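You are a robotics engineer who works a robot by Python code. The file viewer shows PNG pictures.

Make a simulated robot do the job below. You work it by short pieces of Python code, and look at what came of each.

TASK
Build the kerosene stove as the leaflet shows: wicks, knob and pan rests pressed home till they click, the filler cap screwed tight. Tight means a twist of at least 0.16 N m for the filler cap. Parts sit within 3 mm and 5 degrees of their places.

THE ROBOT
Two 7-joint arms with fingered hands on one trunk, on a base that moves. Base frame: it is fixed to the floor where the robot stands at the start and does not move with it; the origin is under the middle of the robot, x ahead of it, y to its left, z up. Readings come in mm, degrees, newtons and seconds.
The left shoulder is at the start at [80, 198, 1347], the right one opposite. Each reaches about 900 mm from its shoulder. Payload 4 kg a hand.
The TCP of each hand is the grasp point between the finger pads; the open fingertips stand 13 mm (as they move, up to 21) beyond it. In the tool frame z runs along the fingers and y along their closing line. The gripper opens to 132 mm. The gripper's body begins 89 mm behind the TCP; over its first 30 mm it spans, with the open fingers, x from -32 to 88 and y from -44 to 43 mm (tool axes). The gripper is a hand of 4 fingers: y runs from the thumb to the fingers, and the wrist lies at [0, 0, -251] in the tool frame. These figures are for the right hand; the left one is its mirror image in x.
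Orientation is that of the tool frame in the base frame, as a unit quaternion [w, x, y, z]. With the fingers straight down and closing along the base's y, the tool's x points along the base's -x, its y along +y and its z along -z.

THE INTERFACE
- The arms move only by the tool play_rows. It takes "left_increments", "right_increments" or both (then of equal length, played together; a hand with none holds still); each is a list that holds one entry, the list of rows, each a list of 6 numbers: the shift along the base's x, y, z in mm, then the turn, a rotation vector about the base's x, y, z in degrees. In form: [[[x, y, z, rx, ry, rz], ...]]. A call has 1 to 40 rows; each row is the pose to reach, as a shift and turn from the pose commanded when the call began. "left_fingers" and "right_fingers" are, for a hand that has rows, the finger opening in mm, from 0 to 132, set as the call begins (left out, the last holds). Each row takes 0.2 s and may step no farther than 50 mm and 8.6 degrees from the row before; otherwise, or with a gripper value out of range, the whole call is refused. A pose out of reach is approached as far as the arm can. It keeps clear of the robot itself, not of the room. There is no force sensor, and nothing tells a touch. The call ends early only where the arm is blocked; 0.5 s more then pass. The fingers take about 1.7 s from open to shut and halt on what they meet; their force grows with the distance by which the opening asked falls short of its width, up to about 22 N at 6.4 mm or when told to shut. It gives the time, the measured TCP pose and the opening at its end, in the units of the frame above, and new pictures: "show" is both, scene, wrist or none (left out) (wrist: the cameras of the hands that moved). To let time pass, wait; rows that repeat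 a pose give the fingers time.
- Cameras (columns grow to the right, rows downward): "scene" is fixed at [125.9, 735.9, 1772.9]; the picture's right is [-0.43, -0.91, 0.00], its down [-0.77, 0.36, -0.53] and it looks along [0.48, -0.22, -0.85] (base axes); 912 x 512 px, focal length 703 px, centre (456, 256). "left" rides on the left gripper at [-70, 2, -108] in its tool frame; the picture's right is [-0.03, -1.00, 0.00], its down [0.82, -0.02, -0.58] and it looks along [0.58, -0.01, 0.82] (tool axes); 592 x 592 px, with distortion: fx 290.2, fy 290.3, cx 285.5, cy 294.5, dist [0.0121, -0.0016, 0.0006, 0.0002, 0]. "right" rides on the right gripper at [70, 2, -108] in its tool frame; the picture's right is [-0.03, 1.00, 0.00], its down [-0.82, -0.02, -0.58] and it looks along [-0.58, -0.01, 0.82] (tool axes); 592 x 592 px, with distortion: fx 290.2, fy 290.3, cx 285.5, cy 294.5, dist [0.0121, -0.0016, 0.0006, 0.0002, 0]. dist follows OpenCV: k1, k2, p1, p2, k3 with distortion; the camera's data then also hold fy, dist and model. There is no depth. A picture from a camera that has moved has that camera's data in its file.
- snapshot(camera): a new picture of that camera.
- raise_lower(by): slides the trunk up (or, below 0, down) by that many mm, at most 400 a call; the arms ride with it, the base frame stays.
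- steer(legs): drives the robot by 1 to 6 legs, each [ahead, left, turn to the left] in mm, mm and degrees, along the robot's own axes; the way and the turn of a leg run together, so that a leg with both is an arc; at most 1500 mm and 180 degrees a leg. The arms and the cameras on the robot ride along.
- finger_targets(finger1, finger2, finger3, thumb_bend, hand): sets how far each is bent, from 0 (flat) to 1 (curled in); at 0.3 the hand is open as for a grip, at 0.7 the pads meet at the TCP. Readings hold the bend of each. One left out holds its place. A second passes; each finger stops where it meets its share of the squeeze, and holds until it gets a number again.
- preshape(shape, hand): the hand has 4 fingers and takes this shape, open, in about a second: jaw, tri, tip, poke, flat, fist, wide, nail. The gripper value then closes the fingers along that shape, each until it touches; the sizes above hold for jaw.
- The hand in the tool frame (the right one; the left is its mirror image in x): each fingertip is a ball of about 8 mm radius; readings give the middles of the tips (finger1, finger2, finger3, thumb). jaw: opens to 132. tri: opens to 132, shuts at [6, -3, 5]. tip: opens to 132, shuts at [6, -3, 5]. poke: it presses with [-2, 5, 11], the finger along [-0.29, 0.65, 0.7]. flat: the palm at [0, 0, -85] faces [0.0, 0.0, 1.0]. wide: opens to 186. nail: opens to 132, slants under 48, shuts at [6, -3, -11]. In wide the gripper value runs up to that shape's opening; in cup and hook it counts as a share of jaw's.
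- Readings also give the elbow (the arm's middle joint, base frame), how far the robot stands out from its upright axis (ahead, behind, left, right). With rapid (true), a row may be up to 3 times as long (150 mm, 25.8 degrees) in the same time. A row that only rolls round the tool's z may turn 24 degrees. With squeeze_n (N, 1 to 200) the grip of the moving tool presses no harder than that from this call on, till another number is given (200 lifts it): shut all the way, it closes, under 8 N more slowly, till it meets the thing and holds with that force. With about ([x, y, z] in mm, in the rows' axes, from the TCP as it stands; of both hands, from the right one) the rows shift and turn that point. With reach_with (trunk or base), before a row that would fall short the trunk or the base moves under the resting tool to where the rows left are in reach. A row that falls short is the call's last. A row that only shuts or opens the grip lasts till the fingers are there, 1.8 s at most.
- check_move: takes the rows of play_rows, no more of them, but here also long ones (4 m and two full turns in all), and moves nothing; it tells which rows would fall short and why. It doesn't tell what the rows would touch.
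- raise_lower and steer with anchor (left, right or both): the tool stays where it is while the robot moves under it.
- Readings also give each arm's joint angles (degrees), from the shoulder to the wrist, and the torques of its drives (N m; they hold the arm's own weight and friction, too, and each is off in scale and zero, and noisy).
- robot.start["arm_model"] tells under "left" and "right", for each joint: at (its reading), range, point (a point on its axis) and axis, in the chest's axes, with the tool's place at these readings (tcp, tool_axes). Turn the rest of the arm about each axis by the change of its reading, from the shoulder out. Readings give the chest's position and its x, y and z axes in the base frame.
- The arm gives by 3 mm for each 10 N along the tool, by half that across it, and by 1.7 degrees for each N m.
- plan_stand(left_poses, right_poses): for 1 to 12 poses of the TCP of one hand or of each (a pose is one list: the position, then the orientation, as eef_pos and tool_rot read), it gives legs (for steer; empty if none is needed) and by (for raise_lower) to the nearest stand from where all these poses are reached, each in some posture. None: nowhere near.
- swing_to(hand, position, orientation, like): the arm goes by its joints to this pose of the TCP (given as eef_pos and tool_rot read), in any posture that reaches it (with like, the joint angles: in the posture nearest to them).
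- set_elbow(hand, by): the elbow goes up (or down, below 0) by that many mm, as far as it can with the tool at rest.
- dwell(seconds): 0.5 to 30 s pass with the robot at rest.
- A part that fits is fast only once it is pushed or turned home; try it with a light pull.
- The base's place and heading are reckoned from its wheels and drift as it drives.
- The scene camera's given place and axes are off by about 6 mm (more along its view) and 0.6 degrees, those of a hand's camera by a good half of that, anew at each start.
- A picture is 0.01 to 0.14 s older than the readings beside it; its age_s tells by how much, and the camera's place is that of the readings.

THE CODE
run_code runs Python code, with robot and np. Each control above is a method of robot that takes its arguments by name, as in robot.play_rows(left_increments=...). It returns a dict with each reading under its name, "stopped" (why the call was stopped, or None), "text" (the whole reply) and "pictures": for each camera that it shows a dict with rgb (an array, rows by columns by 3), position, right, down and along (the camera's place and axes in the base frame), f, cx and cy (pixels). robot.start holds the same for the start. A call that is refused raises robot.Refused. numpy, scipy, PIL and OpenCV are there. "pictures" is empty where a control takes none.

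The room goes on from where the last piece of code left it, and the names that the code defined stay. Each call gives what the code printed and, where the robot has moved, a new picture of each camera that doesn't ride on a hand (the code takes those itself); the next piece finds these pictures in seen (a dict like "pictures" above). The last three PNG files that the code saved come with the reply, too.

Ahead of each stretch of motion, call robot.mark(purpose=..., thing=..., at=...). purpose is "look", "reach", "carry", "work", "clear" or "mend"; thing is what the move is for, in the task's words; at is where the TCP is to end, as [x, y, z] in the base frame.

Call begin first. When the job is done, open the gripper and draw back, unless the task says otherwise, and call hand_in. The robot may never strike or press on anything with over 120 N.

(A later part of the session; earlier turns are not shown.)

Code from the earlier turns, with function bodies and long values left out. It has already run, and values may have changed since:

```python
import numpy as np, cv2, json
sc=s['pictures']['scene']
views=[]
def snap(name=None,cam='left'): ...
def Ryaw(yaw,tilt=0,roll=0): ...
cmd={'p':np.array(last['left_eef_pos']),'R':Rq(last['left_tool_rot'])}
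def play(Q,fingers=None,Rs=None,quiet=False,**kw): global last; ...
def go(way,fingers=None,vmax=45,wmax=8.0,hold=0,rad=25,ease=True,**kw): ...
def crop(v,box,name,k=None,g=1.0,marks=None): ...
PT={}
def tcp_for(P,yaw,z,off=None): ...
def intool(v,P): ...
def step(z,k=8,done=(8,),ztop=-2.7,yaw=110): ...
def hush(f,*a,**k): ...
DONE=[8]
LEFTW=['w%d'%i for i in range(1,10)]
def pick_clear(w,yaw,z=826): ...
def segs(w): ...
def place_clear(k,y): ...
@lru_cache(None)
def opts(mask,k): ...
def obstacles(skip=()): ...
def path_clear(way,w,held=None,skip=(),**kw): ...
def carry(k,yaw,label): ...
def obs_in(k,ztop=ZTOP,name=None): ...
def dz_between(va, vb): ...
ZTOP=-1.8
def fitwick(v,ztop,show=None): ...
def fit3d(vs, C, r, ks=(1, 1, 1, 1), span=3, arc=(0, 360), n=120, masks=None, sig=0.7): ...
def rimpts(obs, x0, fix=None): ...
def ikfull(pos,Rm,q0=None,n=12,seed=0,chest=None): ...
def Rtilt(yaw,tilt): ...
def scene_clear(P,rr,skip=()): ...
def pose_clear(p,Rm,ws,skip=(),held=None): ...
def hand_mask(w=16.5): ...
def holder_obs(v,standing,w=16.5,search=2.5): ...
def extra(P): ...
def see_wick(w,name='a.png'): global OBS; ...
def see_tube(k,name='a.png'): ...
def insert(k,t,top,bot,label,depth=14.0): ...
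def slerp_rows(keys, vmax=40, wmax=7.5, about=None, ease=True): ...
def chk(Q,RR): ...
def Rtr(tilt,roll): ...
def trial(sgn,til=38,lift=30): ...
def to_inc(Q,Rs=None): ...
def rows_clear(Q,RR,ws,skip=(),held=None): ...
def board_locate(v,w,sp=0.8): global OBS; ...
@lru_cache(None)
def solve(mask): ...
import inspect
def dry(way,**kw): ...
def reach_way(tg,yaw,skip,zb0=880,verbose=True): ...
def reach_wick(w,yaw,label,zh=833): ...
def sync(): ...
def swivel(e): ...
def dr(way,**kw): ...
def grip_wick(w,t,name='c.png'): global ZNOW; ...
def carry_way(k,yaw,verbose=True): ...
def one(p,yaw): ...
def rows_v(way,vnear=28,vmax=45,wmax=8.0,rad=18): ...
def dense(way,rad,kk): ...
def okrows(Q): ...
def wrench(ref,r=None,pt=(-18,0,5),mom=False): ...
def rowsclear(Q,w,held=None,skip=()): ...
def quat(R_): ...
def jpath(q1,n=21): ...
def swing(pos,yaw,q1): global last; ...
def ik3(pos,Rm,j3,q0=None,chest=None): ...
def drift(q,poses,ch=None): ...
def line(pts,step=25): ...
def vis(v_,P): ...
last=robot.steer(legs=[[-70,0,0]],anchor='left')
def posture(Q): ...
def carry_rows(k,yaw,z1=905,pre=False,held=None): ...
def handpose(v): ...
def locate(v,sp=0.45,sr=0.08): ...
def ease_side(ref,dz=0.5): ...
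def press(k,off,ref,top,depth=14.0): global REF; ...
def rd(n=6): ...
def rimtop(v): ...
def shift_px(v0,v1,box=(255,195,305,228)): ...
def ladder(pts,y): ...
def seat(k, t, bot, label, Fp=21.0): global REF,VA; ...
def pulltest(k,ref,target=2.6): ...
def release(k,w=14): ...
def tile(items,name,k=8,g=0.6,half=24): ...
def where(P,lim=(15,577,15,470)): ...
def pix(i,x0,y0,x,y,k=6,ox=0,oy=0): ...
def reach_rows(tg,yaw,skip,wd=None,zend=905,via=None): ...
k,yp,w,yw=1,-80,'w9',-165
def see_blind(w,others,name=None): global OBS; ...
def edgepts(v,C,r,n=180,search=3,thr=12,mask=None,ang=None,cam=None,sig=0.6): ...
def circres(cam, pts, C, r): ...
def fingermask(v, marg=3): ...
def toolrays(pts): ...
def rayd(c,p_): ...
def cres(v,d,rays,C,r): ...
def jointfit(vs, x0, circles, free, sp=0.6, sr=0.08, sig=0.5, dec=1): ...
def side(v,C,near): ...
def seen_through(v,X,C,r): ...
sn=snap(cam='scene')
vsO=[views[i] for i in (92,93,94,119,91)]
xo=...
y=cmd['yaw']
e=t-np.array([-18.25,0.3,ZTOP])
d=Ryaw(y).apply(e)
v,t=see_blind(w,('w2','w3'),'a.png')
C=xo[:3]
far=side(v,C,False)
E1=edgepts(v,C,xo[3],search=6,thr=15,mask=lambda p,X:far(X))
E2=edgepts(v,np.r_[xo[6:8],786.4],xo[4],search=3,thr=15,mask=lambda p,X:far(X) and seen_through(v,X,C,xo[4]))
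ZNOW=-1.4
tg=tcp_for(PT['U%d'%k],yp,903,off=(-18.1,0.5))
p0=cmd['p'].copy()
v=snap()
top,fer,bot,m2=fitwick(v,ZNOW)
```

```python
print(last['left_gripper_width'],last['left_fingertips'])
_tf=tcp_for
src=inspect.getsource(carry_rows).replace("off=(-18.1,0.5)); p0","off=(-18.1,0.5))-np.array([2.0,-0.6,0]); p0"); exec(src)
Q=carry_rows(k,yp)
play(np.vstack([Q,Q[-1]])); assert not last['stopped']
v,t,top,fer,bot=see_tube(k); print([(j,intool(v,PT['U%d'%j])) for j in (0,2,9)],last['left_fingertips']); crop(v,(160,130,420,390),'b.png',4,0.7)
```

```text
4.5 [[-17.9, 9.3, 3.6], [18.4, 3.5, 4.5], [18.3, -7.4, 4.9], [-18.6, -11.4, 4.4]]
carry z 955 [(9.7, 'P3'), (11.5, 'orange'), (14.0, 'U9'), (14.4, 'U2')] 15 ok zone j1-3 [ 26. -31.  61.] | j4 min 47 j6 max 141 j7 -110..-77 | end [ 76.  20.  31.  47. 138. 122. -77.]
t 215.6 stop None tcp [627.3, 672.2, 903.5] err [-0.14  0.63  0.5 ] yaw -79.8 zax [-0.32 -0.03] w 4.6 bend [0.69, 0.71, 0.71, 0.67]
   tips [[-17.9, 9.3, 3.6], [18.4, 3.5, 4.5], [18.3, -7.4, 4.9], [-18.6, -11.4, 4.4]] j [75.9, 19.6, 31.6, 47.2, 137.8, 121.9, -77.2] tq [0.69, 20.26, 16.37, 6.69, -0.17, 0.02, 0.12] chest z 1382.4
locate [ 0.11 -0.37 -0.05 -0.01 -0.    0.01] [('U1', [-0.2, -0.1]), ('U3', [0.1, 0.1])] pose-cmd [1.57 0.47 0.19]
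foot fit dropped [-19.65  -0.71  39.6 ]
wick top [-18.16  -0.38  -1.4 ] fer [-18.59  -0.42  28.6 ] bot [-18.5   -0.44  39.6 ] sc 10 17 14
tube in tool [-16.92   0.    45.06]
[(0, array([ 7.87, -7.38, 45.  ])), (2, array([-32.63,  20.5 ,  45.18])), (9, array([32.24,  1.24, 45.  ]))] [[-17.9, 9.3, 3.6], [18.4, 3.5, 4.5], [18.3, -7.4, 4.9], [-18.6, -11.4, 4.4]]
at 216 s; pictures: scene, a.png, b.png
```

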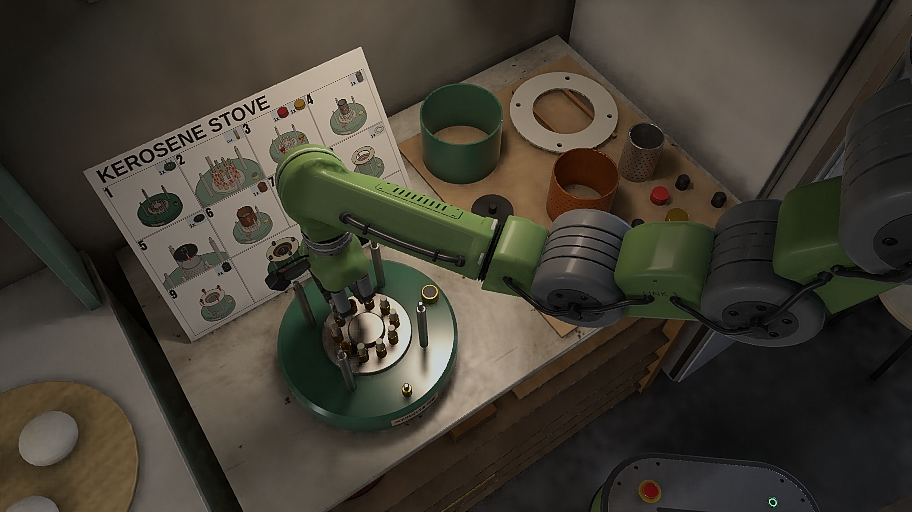

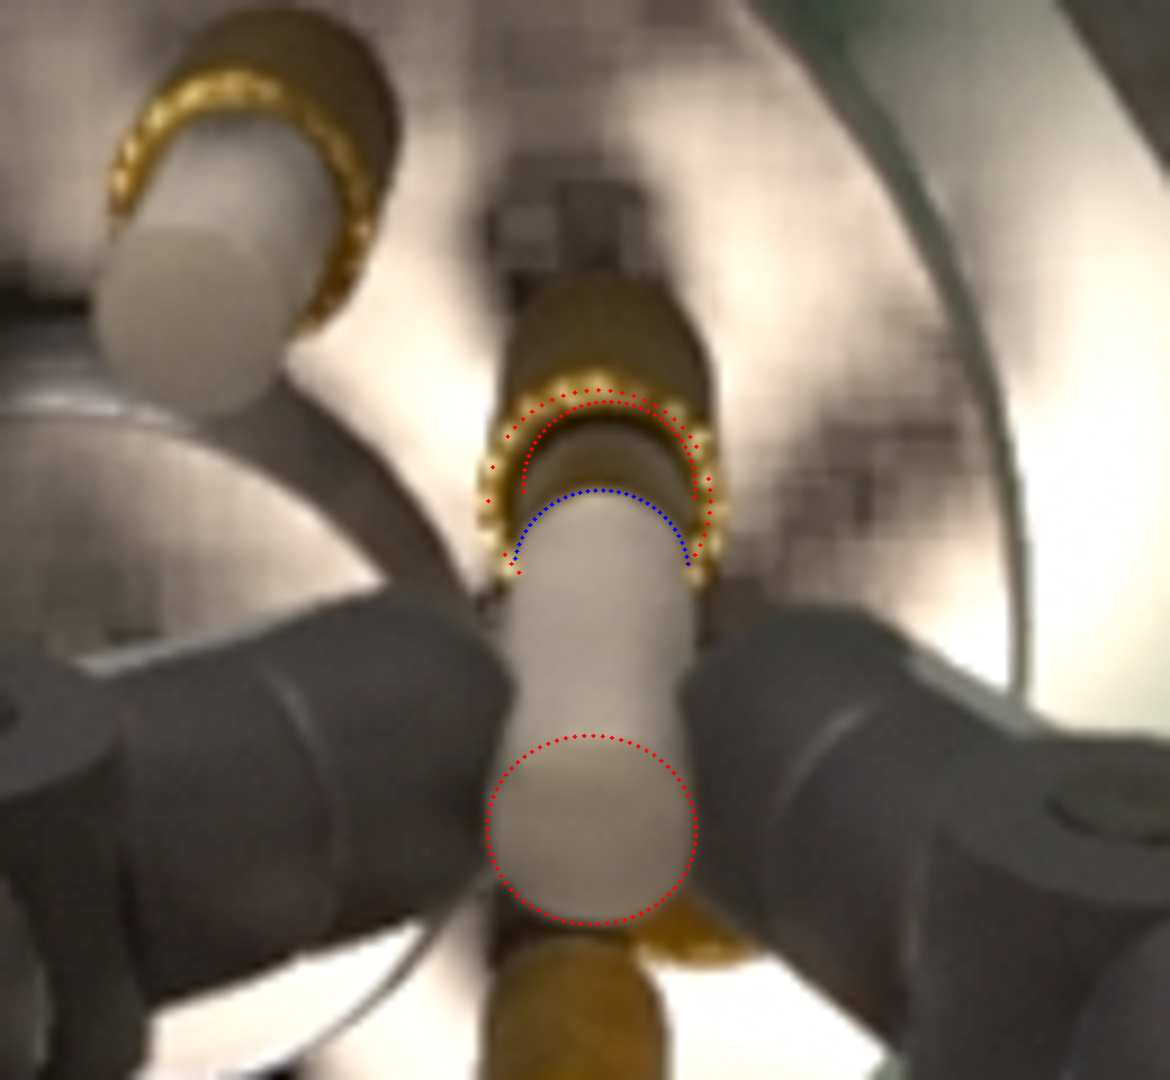

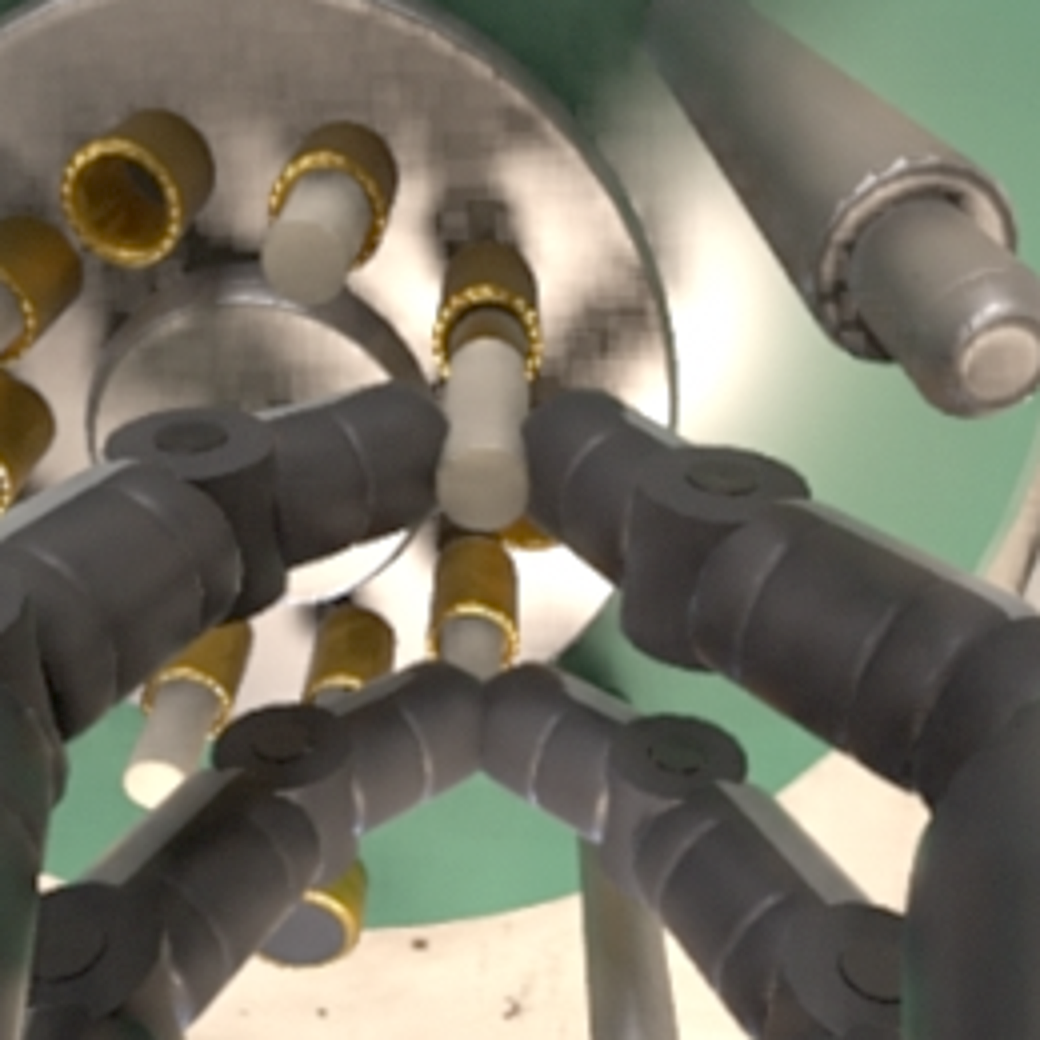

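```python
src=inspect.getsource(seat).replace("Fp=21.)","Fp=21.,dyaw=0)").replace("assert np.linalg.norm(d)<3","assert np.linalg.norm(d)<3\n    p=p+(R_.apply(np.r_[foot,0])-Ryaw(y+dyaw).apply(np.r_[foot,0])); y=y+dyaw; R_=Ryaw(y)").replace("for z in (3+h*.6,","for z in ((1.5,) if dyaw else ())+(3+h*.6,")
SEAT_SRC=src; exec(src)
res=seat(k,t,np.array([-18.4,-0.55,39.6]),'eighth wick',dyaw=-2.5); print(last['left_fingertips'],intool(views[-1],PT['U9']))
crop(views[-1],(200,200,380,380),'c.png',6,0.6)
```

```text
in: top [-18.03  -0.39  -1.4 ] tube [-19.02   0.34  21.49] [628.7, 670.7, 879.4] [626.68 669.81 880.24]
pressed [-0.66 -1.41 20.12] [627.3, 670.3, 874.1]
eased off [2.47 1.45 0.83] [627.2, 670.0, 875.0] [626.35 669.6  875.69]
pull +1.4 mm [ 1.12  1.52 -1.61] [627.2, 670.1, 875.3] tube px (array([ 0.14, -0.32]), 0.99) top px [ 0.22 -0.43]
[[-18.5, 8.8, 3.3], [18.4, 3.5, 4.5], [17.9, -6.6, 4.6], [-18.1, -9.2, 3.7]] [30.43 -1.09 17.84]
at 220 s; pictures: scene, b.png, c.png
```

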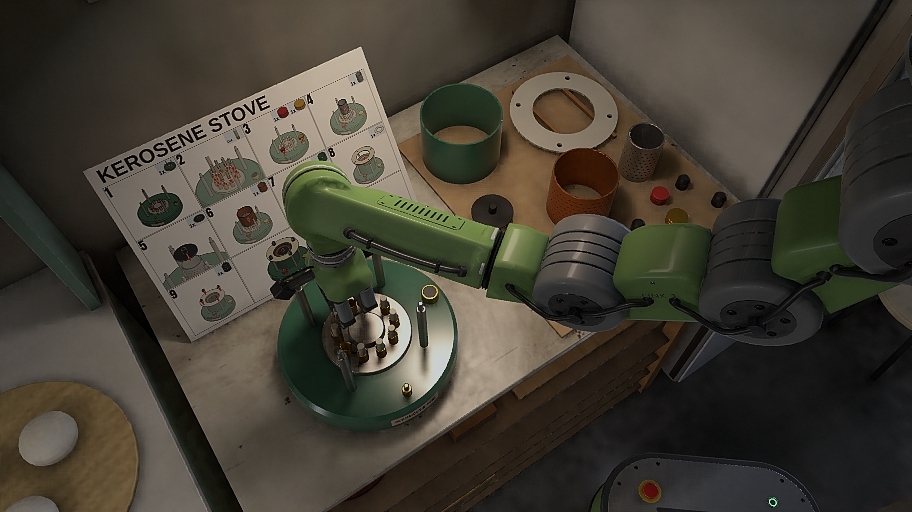

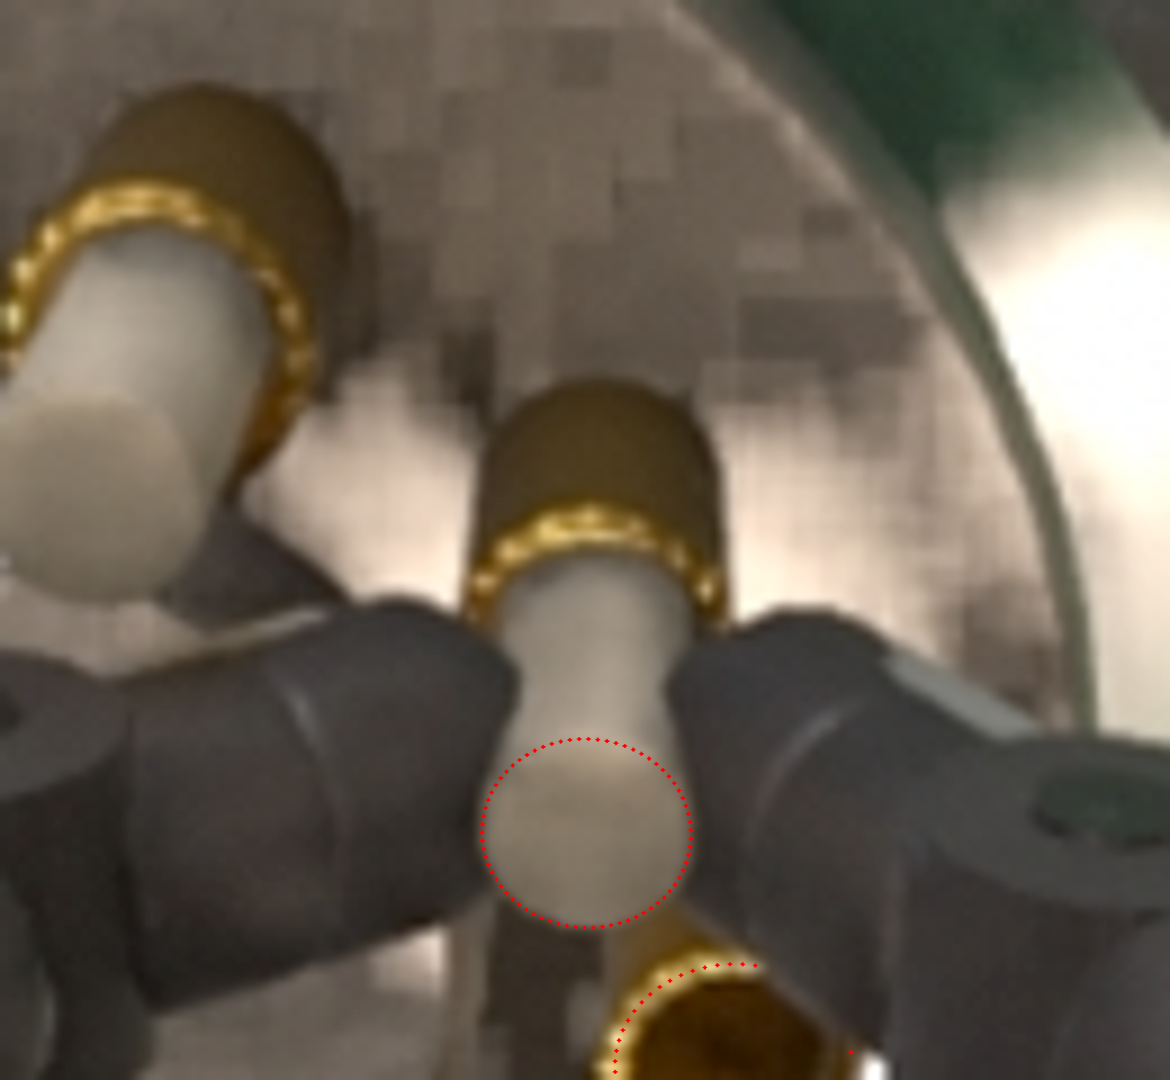

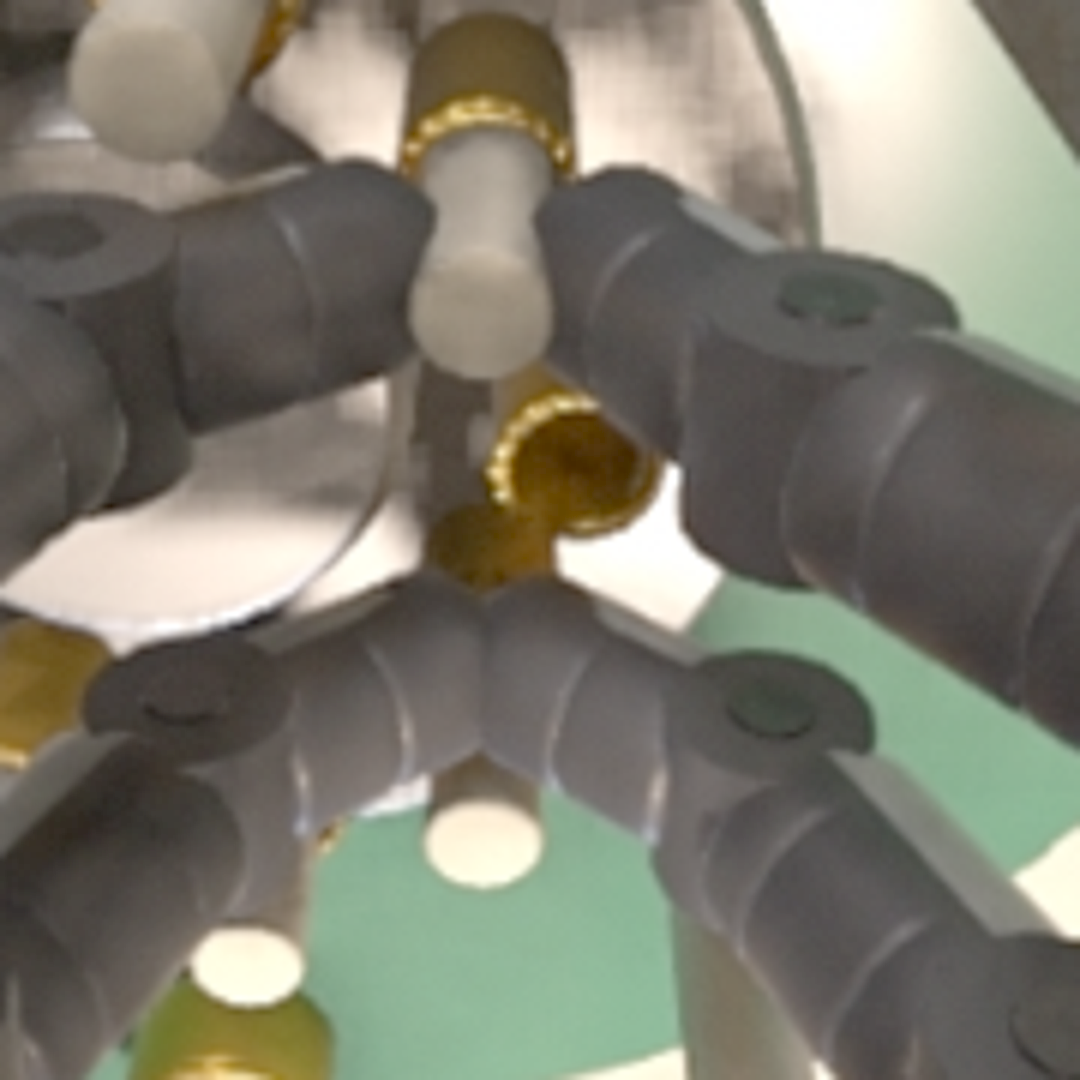

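```python
res=pulltest(k,REF,target=3.3)
```

```text
eased off [ 1.12  1.52 -1.61] [627.2, 670.1, 875.3] [626.74 670.52 877.12]
pull +0.7 mm [ 0.06 -1.81 -2.34] [627.5, 670.3, 875.5] tube px (array([-0.63, -0.05]), 0.99) top px [-0.77  0.43]
at 221 s; pictures: scene, b.png
```

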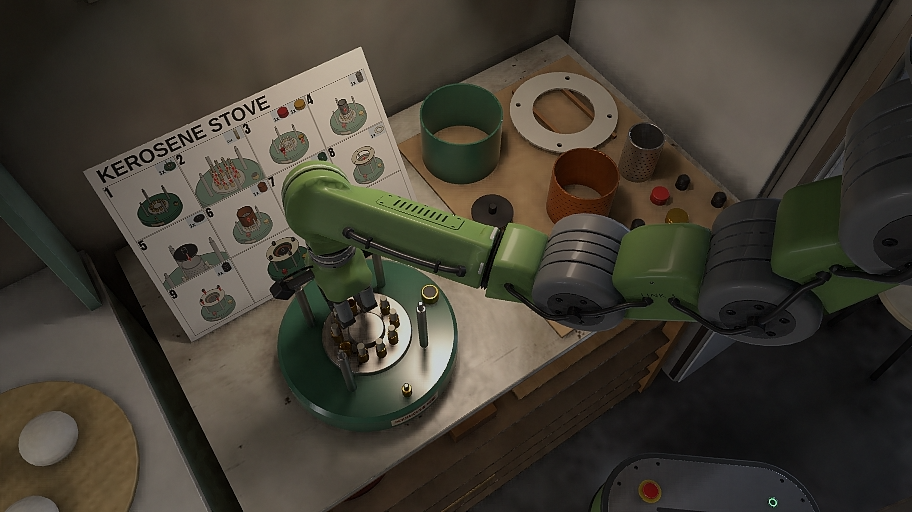

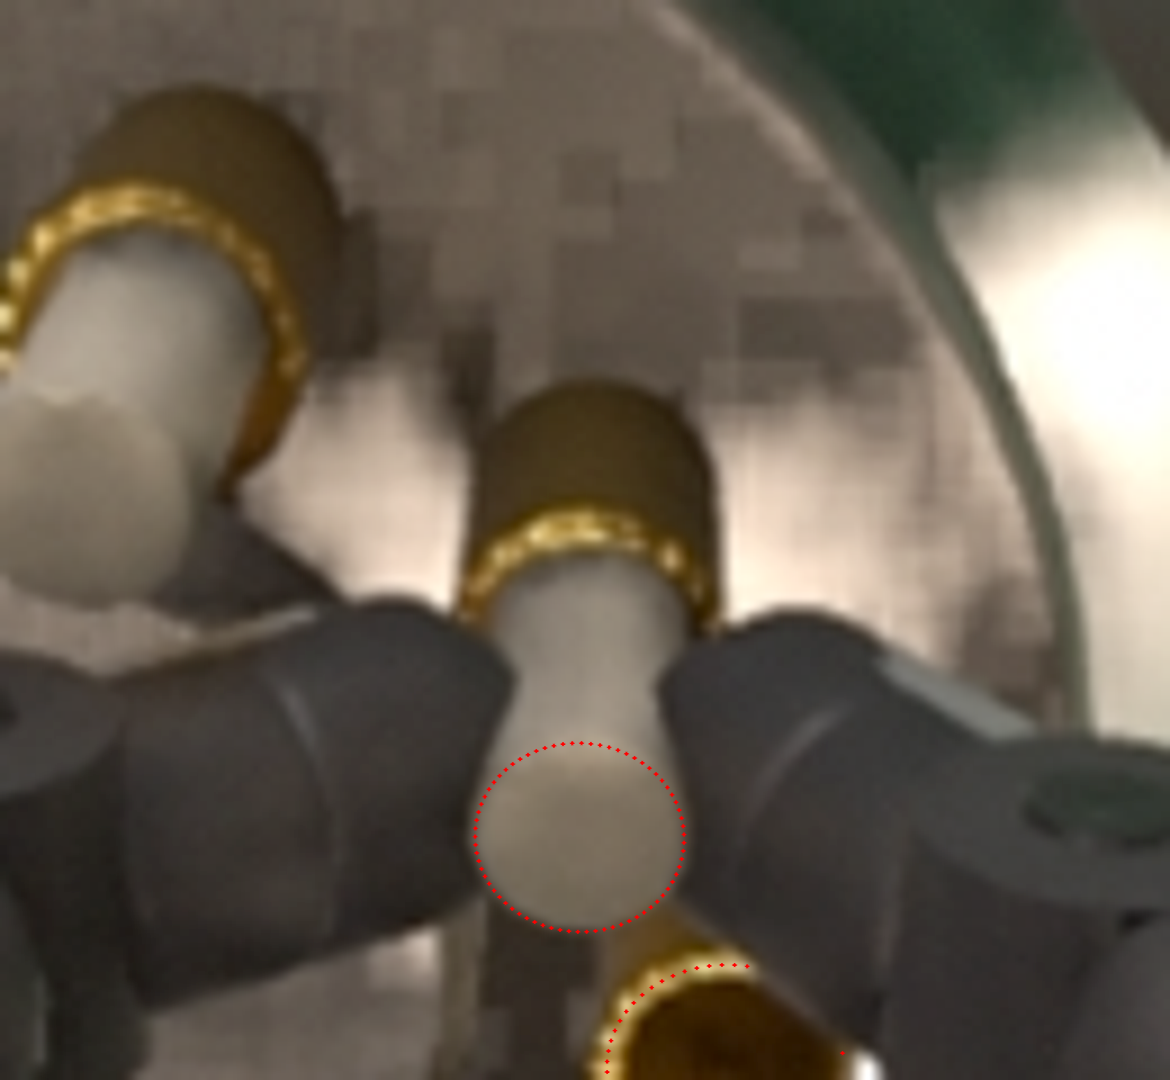

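```python
release(k,14)
print([(j,intool(views[-1],PT['U%d'%j])) for j in (1,2,9)],last['left_fingertips'])
k,yp,w,yw=0,-53,'w3',-55
for yy in list(range(-180,181,6)):
    a=min(pose_clear(tcp_for(PT['U0'],yy,874),Ryaw(yy),[ww],skip=['U0'])[0] for ww in (-5,14))
    if a[0]>0: print(yy,a,end='; ')
print()
DONE.append(0)
for yy in list(range(-180,181,6)):
    a=min(pose_clear(tcp_for(PT['U3'],yy,874),Ryaw(yy),[ww],skip=['U3'])[0] for ww in (-5,14))
    if a[0]>0: print(yy,a,end='; ')
DONE.remove(0)
print(); print(pose_clear(tcp_for(PT[w],yw,826),Ryaw(yw),[16,-5],skip=[w])[:3])
```

```text
before opening [ 0.12 -1.06 -1.23] released: wick proud 19.8 resid px 0.0 w 14.1
[(1, array([-18.96,   0.3 ,  17.46])), (2, array([-33.77,  21.46,  17.37])), (9, array([30.19, -0.6 , 17.66]))] [[-17.4, 14.0, 4.8], [18.0, 13.4, 5.0], [17.8, -13.2, 5.0], [-18.1, -14.2, 5.2]]
-60 (2.4, 'U9'); -54 (4.3, 'U9'); -48 (2.8, 'U9'); -42 (0.5, 'U9'); 60 (0.6, 'U1'); 66 (2.9, 'U1'); 72 (4.2, 'U1'); 78 (2.3, 'U1'); 
48 (2.4, 'U2'); 54 (2.4, 'P1'); 168 (0.2, 'P1'); 174 (0.4, 'P1'); 
[(12.5, 'hw3'), (12.5, 'hw4'), (12.5, 'orange')]
at 223 s; pictures: scene, c.png
```

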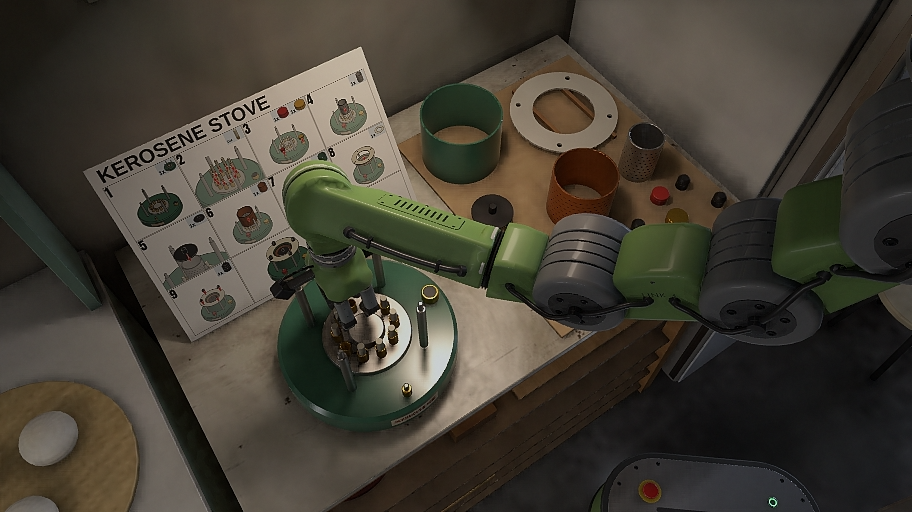

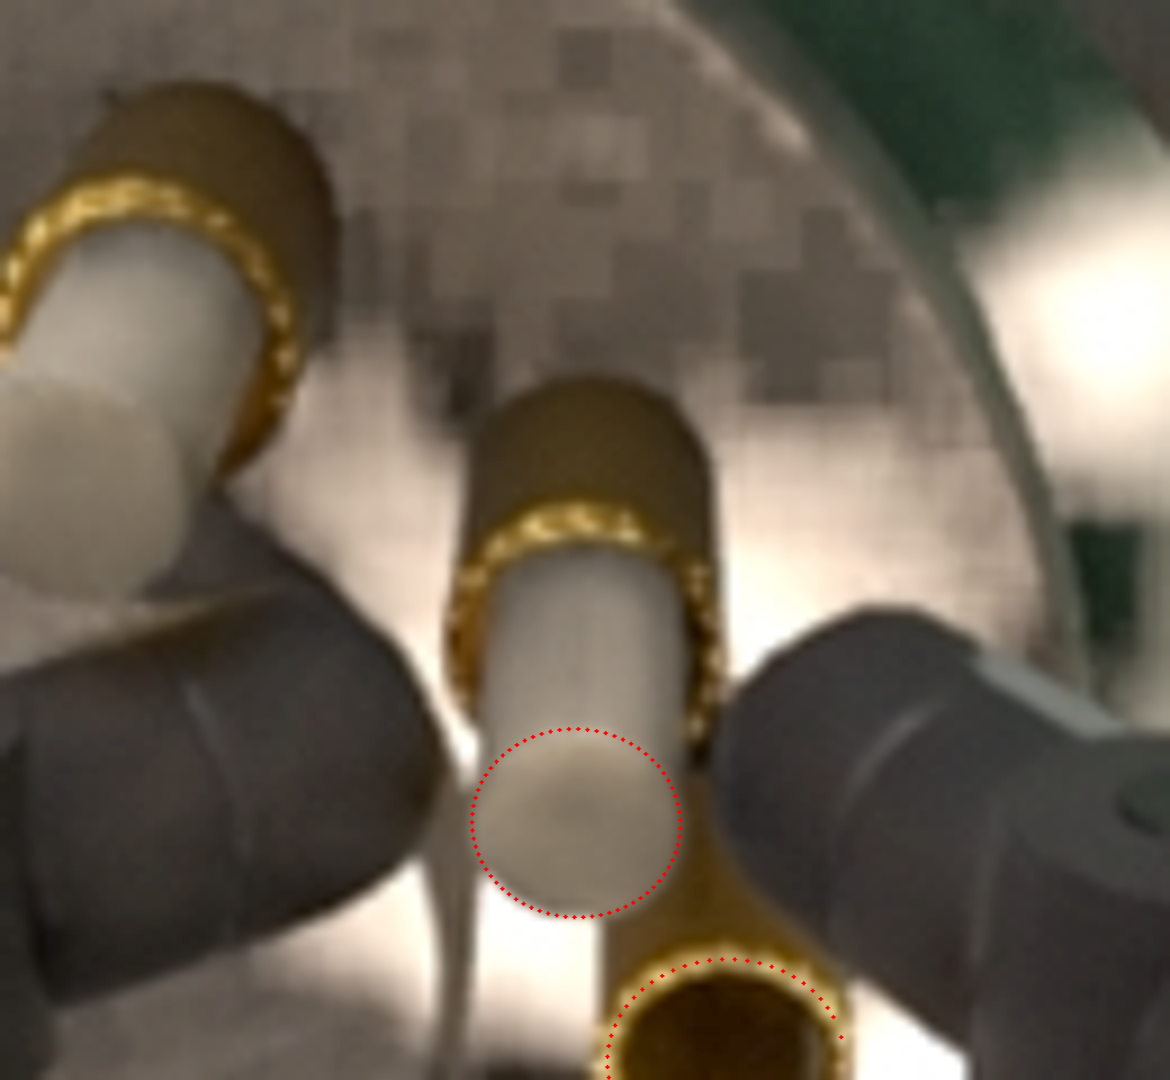

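```python
def reach_w(w,yw,label,zh=836,zend=880):
    tg=tcp_for(PT[w],yw,zh)-np.array([2.2,-.4,0]); p0=cmd['p'].copy(); y0=cmd['yaw']
    cmd['p']=p0+[0,0,18]
    try: Q,pc=reach_rows(tg,yw,[w],zend=zend)
    finally: cmd['p']=p0
    Q=np.vstack([ladder([p0+[0,0,6],p0+[0,0,18]],y0),Q]); assert pc[0][0]>5
    robot.mark(purpose='reach',thing=label,at=list(map(float,tcp_for(PT[w],yw,826))))
    play(np.vstack([Q,Q[-1]])); assert not last['stopped']
reach_w(w,yw,'ninth wick')
v,t=see_wick(w,'b.png')
```

```text
reach z 955 14 [(10.8, 'P3'), (14.9, 'orange'), (19.0, 'P0'), (22.4, 'P2')] ok zone j1-3 [ 34. -25.  42.] | j4 min 48 j6 max 147 j7 -87..4 | end [ 16. -19.  24.  97. 134. 128.   4.]
t 227.3 stop None tcp [558.2, 228.8, 834.6] err [ 0.64  0.18 -1.4 ] yaw -55.0 zax [ 0.05 -0.15] w 14.2 bend [0.66, 0.66, 0.66, 0.66]
   tips [[-18.2, 14.8, 5.1], [17.9, 15.3, 5.4], [19.1, -15.2, 4.7], [-18.0, -14.7, 4.6]] j [16.5, -19.5, 25.1, 96.0, 135.2, 126.9, 4.2] tq [1.11, 7.41, 11.13, 6.44, -0.09, -0.03, 0.0] chest z 1382.7
locate [-0.85  0.03  0.22 -0.04 -0.02  0.07] [('w2', [0.2, -0.4]), ('w3', [-0.3, 0.3]), ('h1', [-0.5, 0.1]), ('h2', [0.4, 0.5]), ('h3', [0.0, 0.8]), ('h4', [-0.3, 0.4]), ('h6', [0.2, -0.1]), ('h7', [0.1, 0.1])] pose-cmd [ 0.84  0.84 -1.24]
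wick in tool [-16.22  -0.64   6.02]
at 227 s; pictures: scene, b.png
```

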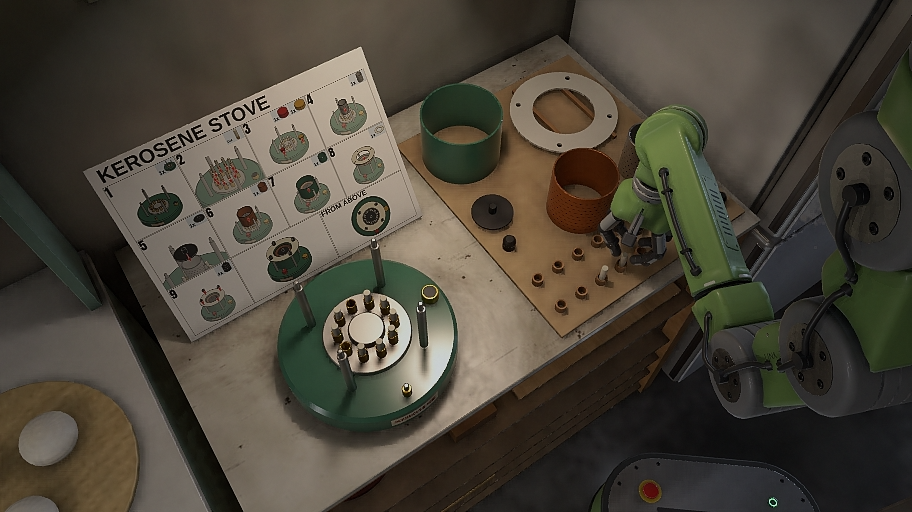

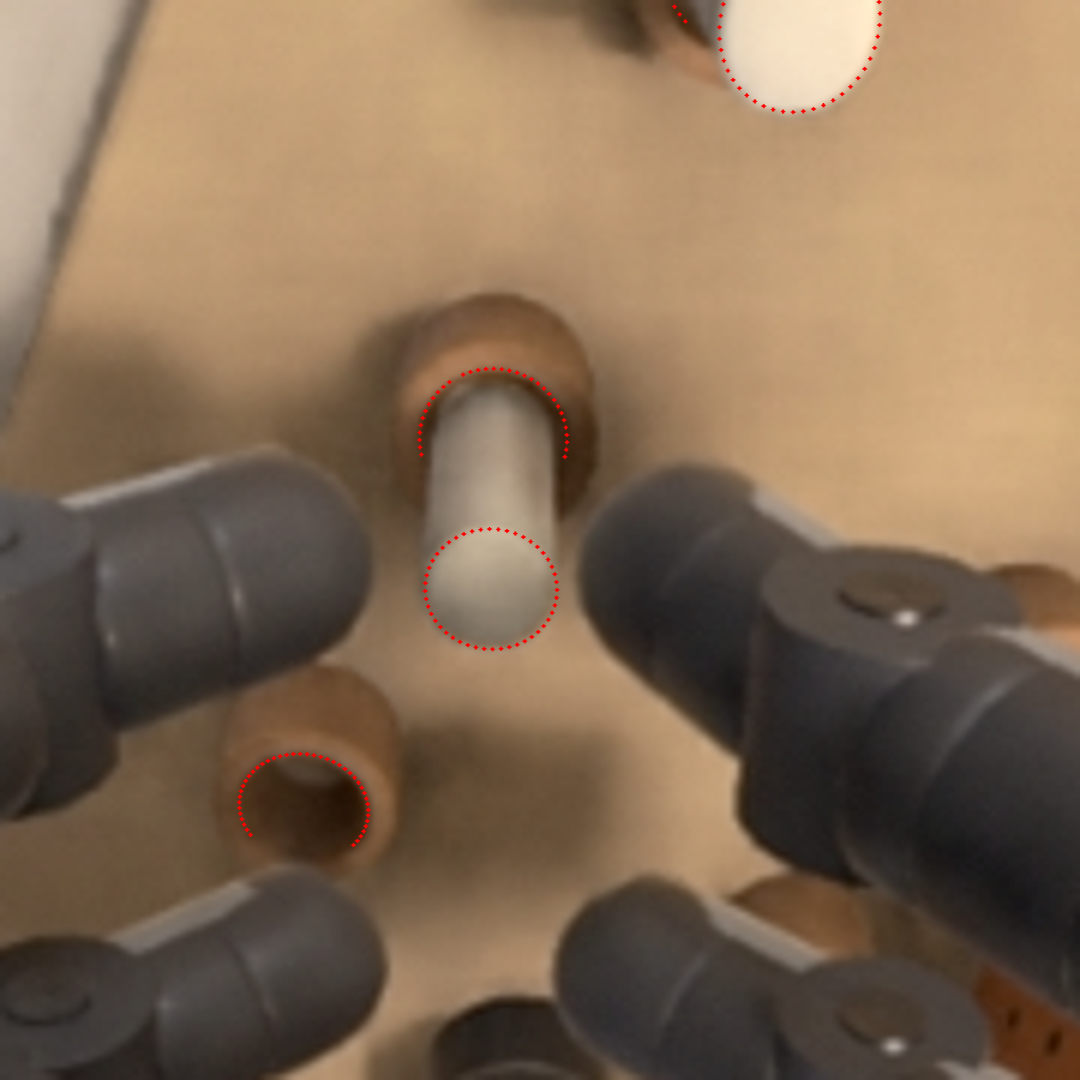

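```python
top=grip_wick(w,t); assert -18.8<top[0]<-17.7
tg=tcp_for(PT['U%d'%k],yp,903,off=(-18.1,0.5))
Q=carry_rows(k,yp,z1=885,pre=True)
robot.mark(purpose='carry',thing='ninth wick to its tube',at=[float(tg[0]),float(tg[1]),875.])
play(np.vstack([Q,Q[-1]])); assert not last['stopped']
v,t,top,fer,bot=see_tube(k); print([(j,intool(v,PT['U%d'%j])) for j in (1,9,8)],last['left_fingertips'])
```

```text
locate [-0.74  0.67 -0.35 -0.06  0.   -0.  ] [('w2', [0.1, -0.4]), ('w3', [-0.2, 0.5]), ('h2', [0.6, 0.7]), ('h3', [0.2, 0.6]), ('h4', [-0.4, -0.1]), ('h6', [-0.2, 0.1]), ('h7', [0.1, -0.1])] pose-cmd [ 1.    0.9  -0.97]
wick in tool [-18.22   0.51  -1.55]
tips [[-17.3, 14.0, 4.8], [17.8, 7.2, 4.5], [18.4, -7.1, 6.3], [-17.9, -10.5, 5.4]] 2.6
foot fit dropped [-18.17  -0.4   39.45]
wick top [-18.6    2.07  -1.55] fer [-19.17  -0.61  28.45] bot [-19.11  -1.3   39.45] sc 9 11 6
carry z 990 [(12.0, 'P3'), (14.7, 'U1'), (16.6, 'orange'), (16.7, 'U9')] 17 ok zone j1-3 [ 36. -25.  43.] | j4 min 53 j6 max 153 j7 -66..5 | end [ 73.  22.  24.  53. 137. 124. -48.]
t 233.3 stop None tcp [645.8, 651.3, 903.8] err [-0.94 -0.77  0.8 ] yaw -53.0 zax [-0.1  -0.21] w 2.4 bend [0.68, 0.71, 0.71, 0.69]
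   tips [[-18.0, 12.4, 4.8], [18.6, 6.6, 3.8], [18.4, -4.6, 4.2], [-18.0, -8.9, 5.3]] j [72.9, 20.5, 28.8, 49.5, 137.5, 122.7, -47.8] tq [0.86, 19.9, 16.24, 6.75, -0.2, 0.03, 0.11] chest z 1385.1
locate [-0.44  0.45 -0.44  0.01  0.   -0.01] [('U0', [-0.3, -0.8]), ('U3', [0.0, 0.0])] pose-cmd [ 0.55 -0.3   0.68]
wick top [-18.1    1.65  -1.55] fer [-18.17   1.68  28.45] bot [-18.07   1.86  39.45] sc 9 16 13
tube in tool [-17.01  -0.67  45.52]
[(1, array([-42.45,  -5.28,  45.49])), (9, array([ 0.84, 18.03, 45.6 ])), (8, array([ 4.3 , 43.63, 45.7 ]))] [[-18.0, 12.4, 4.8], [18.6, 6.6, 3.8], [18.4, -4.6, 4.2], [-18.0, -8.9, 5.3]]
at 233 s; pictures: scene, c.png, a.png
```

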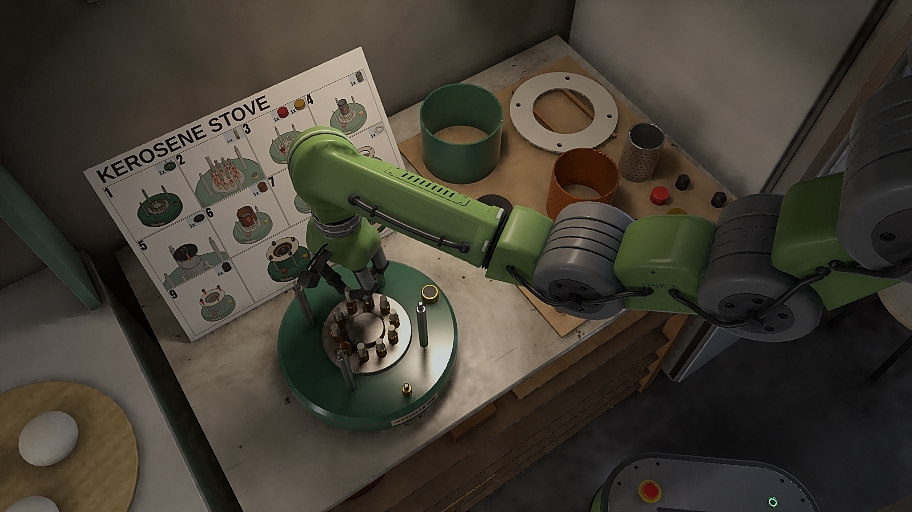

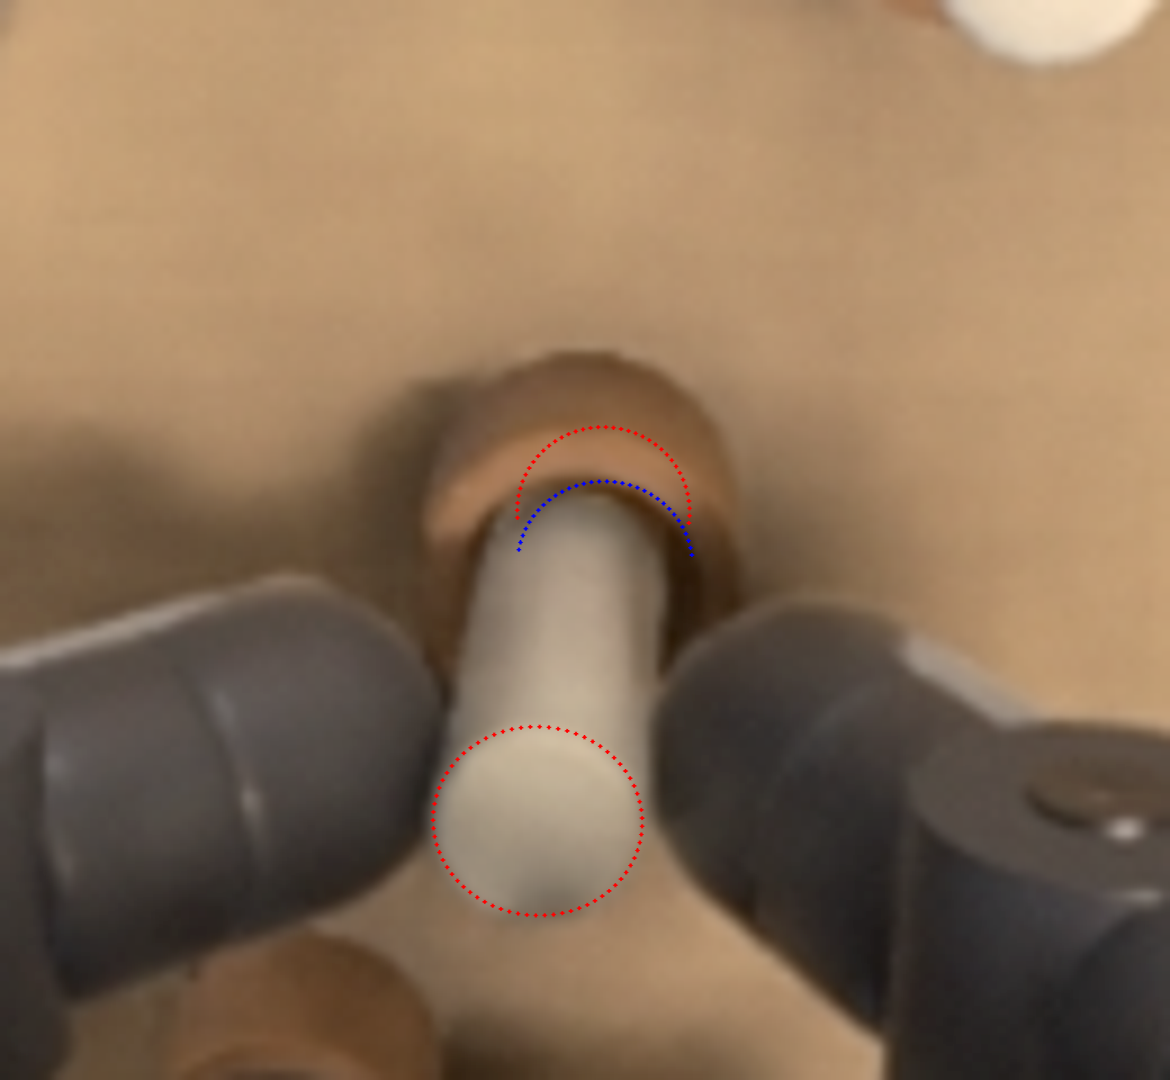

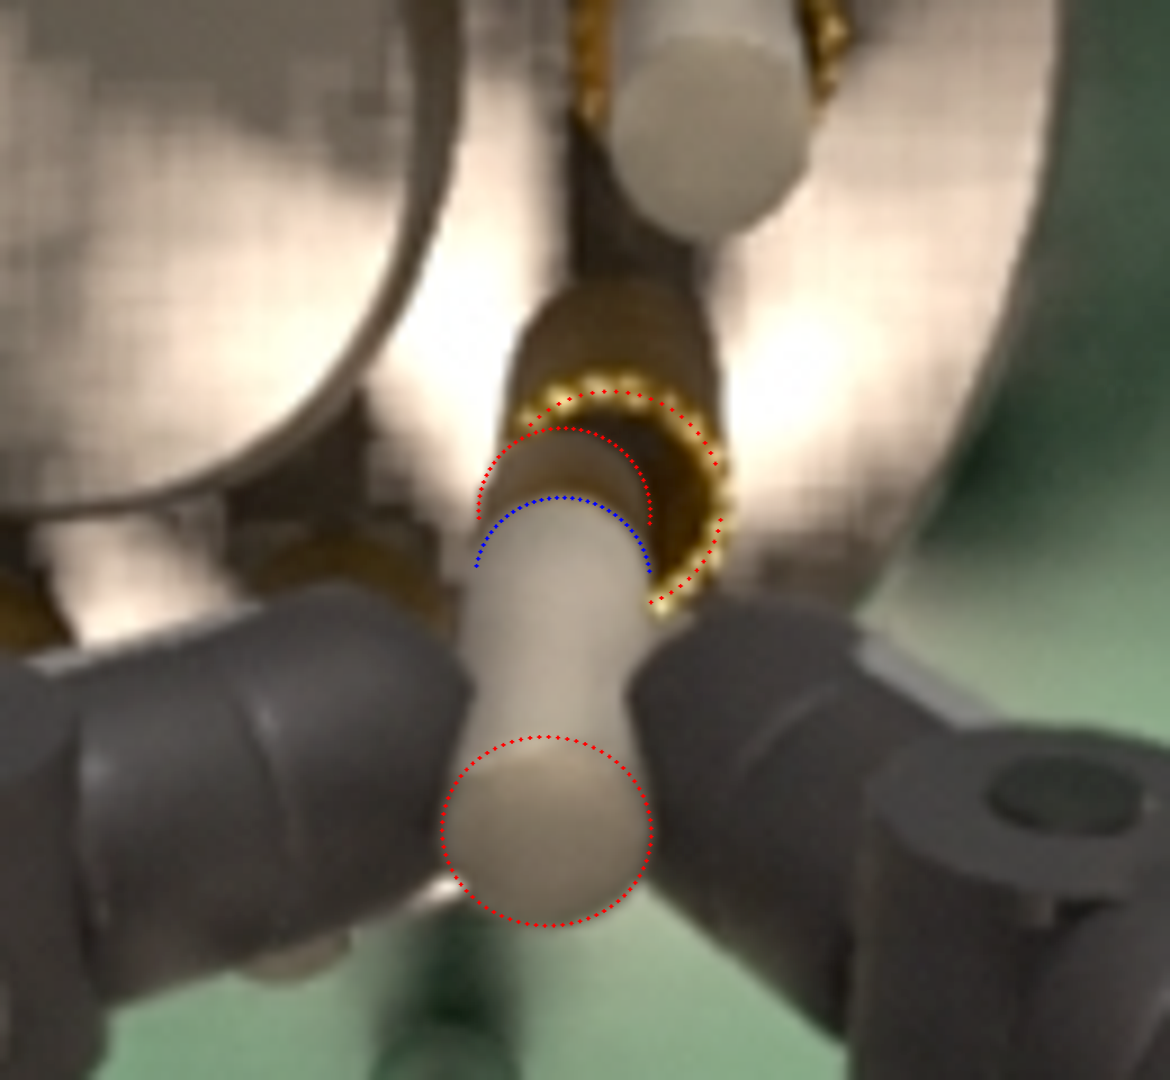

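```python
SEAT_SRC=SEAT_SRC.replace('np.linalg.norm(d)<3','np.linalg.norm(d)<4.2').replace("((1.5,) if dyaw else ())","((1.0,2.) if np.linalg.norm(d)>2.2 else (1.5,) if dyaw else ())"); exec(SEAT_SRC)
res=seat(k,np.array([-16.6,-0.7,45.5]),bot,'ninth wick'); print(last['left_fingertips'],intool(views[-1],PT['U9']))
```

```text
in: top [-18.12   1.78  -1.55] tube [-18.76   1.97  21.35] [649.7, 652.6, 878.9] [650.   652.49 879.8 ]
pressed [ 1.74 -0.33 20.63] [650.9, 653.3, 874.0]
eased off [0.72 0.05 1.09] [650.2, 652.8, 875.5] [649.67 652.79 875.58]
pull +1.5 mm [ 0.99 -0.15 -0.26] [649.9, 652.7, 875.9] tube px (array([ 0.63, -0.44]), 0.99) top px [-0.82 -6.33]
[[-18.4, 12.8, 4.3], [18.0, 5.2, 3.9], [18.4, -4.6, 4.2], [-17.2, -6.9, 4.6]] [-0.63 21.53 18.03]
at 238 s; pictures: scene, b.png
```

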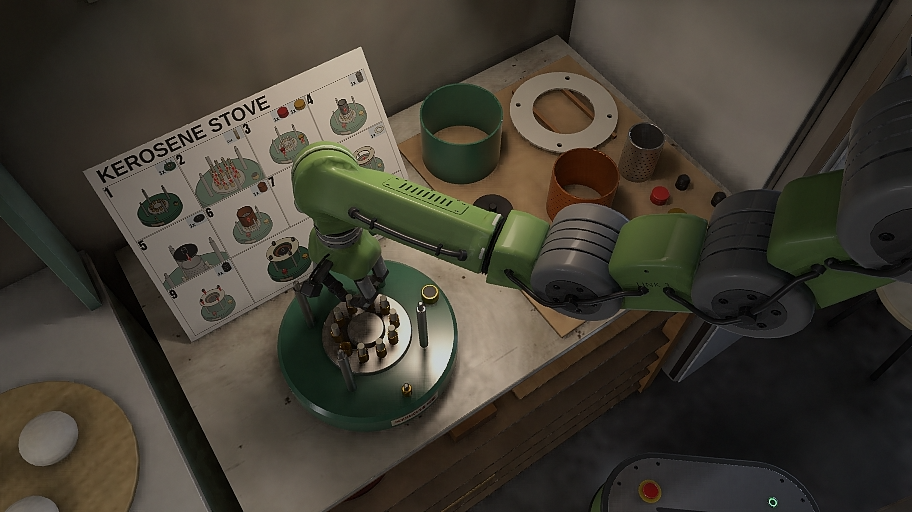

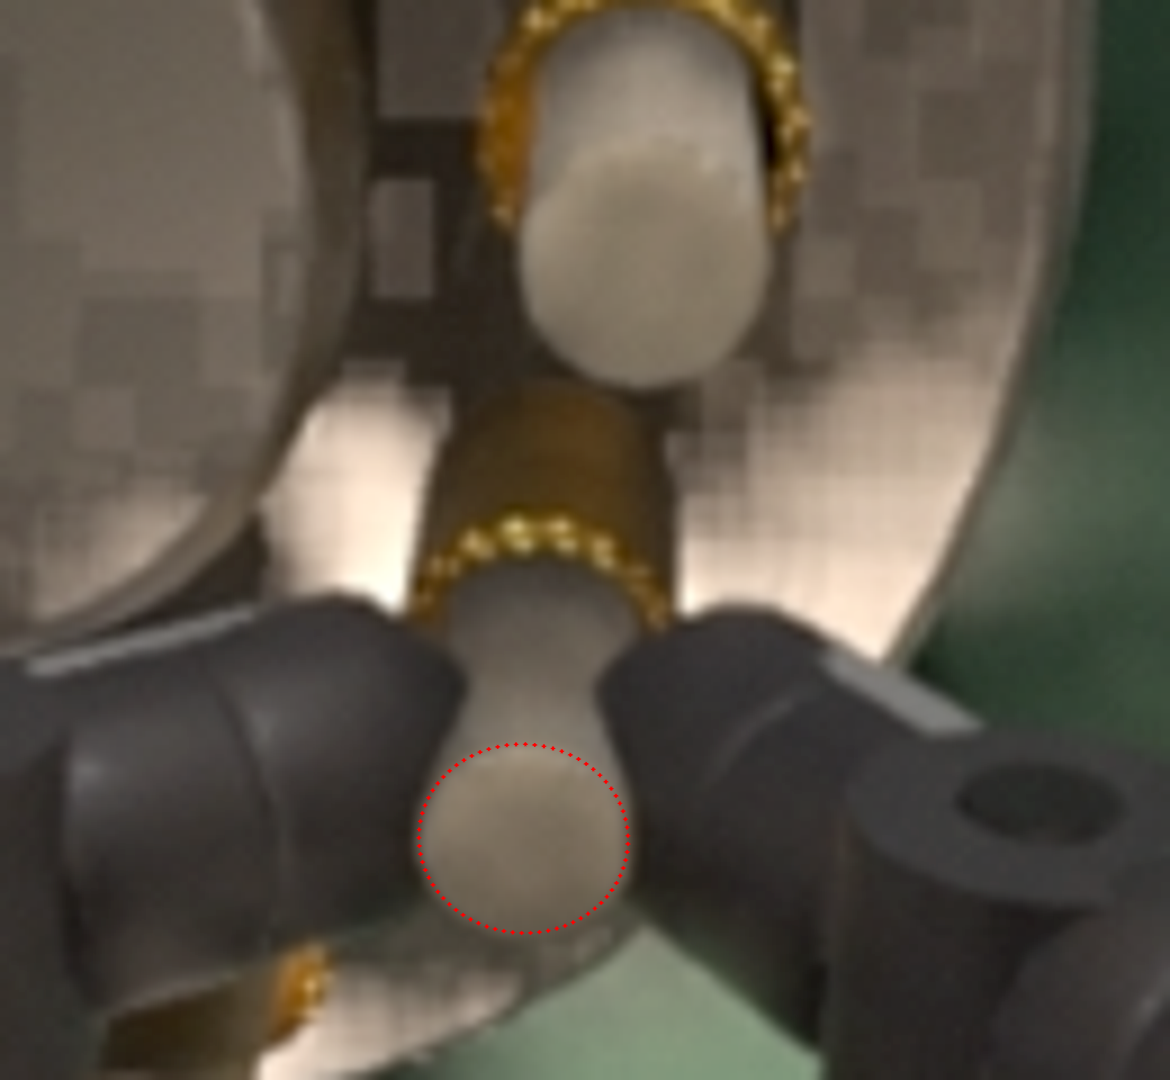

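```python
res=pulltest(k,REF,target=2.8)
```

```text
eased off [ 0.99 -0.15 -0.26] [649.9, 652.7, 875.9] [649.54 653.   877.12]
pull +1.1 mm [ 1.03  1.07 -4.21] [650.3, 651.8, 876.4] tube px (array([ 0.28, -0.54]), 0.98) top px [ 0.34 -0.31]
at 239 s; pictures: scene, b.png
```

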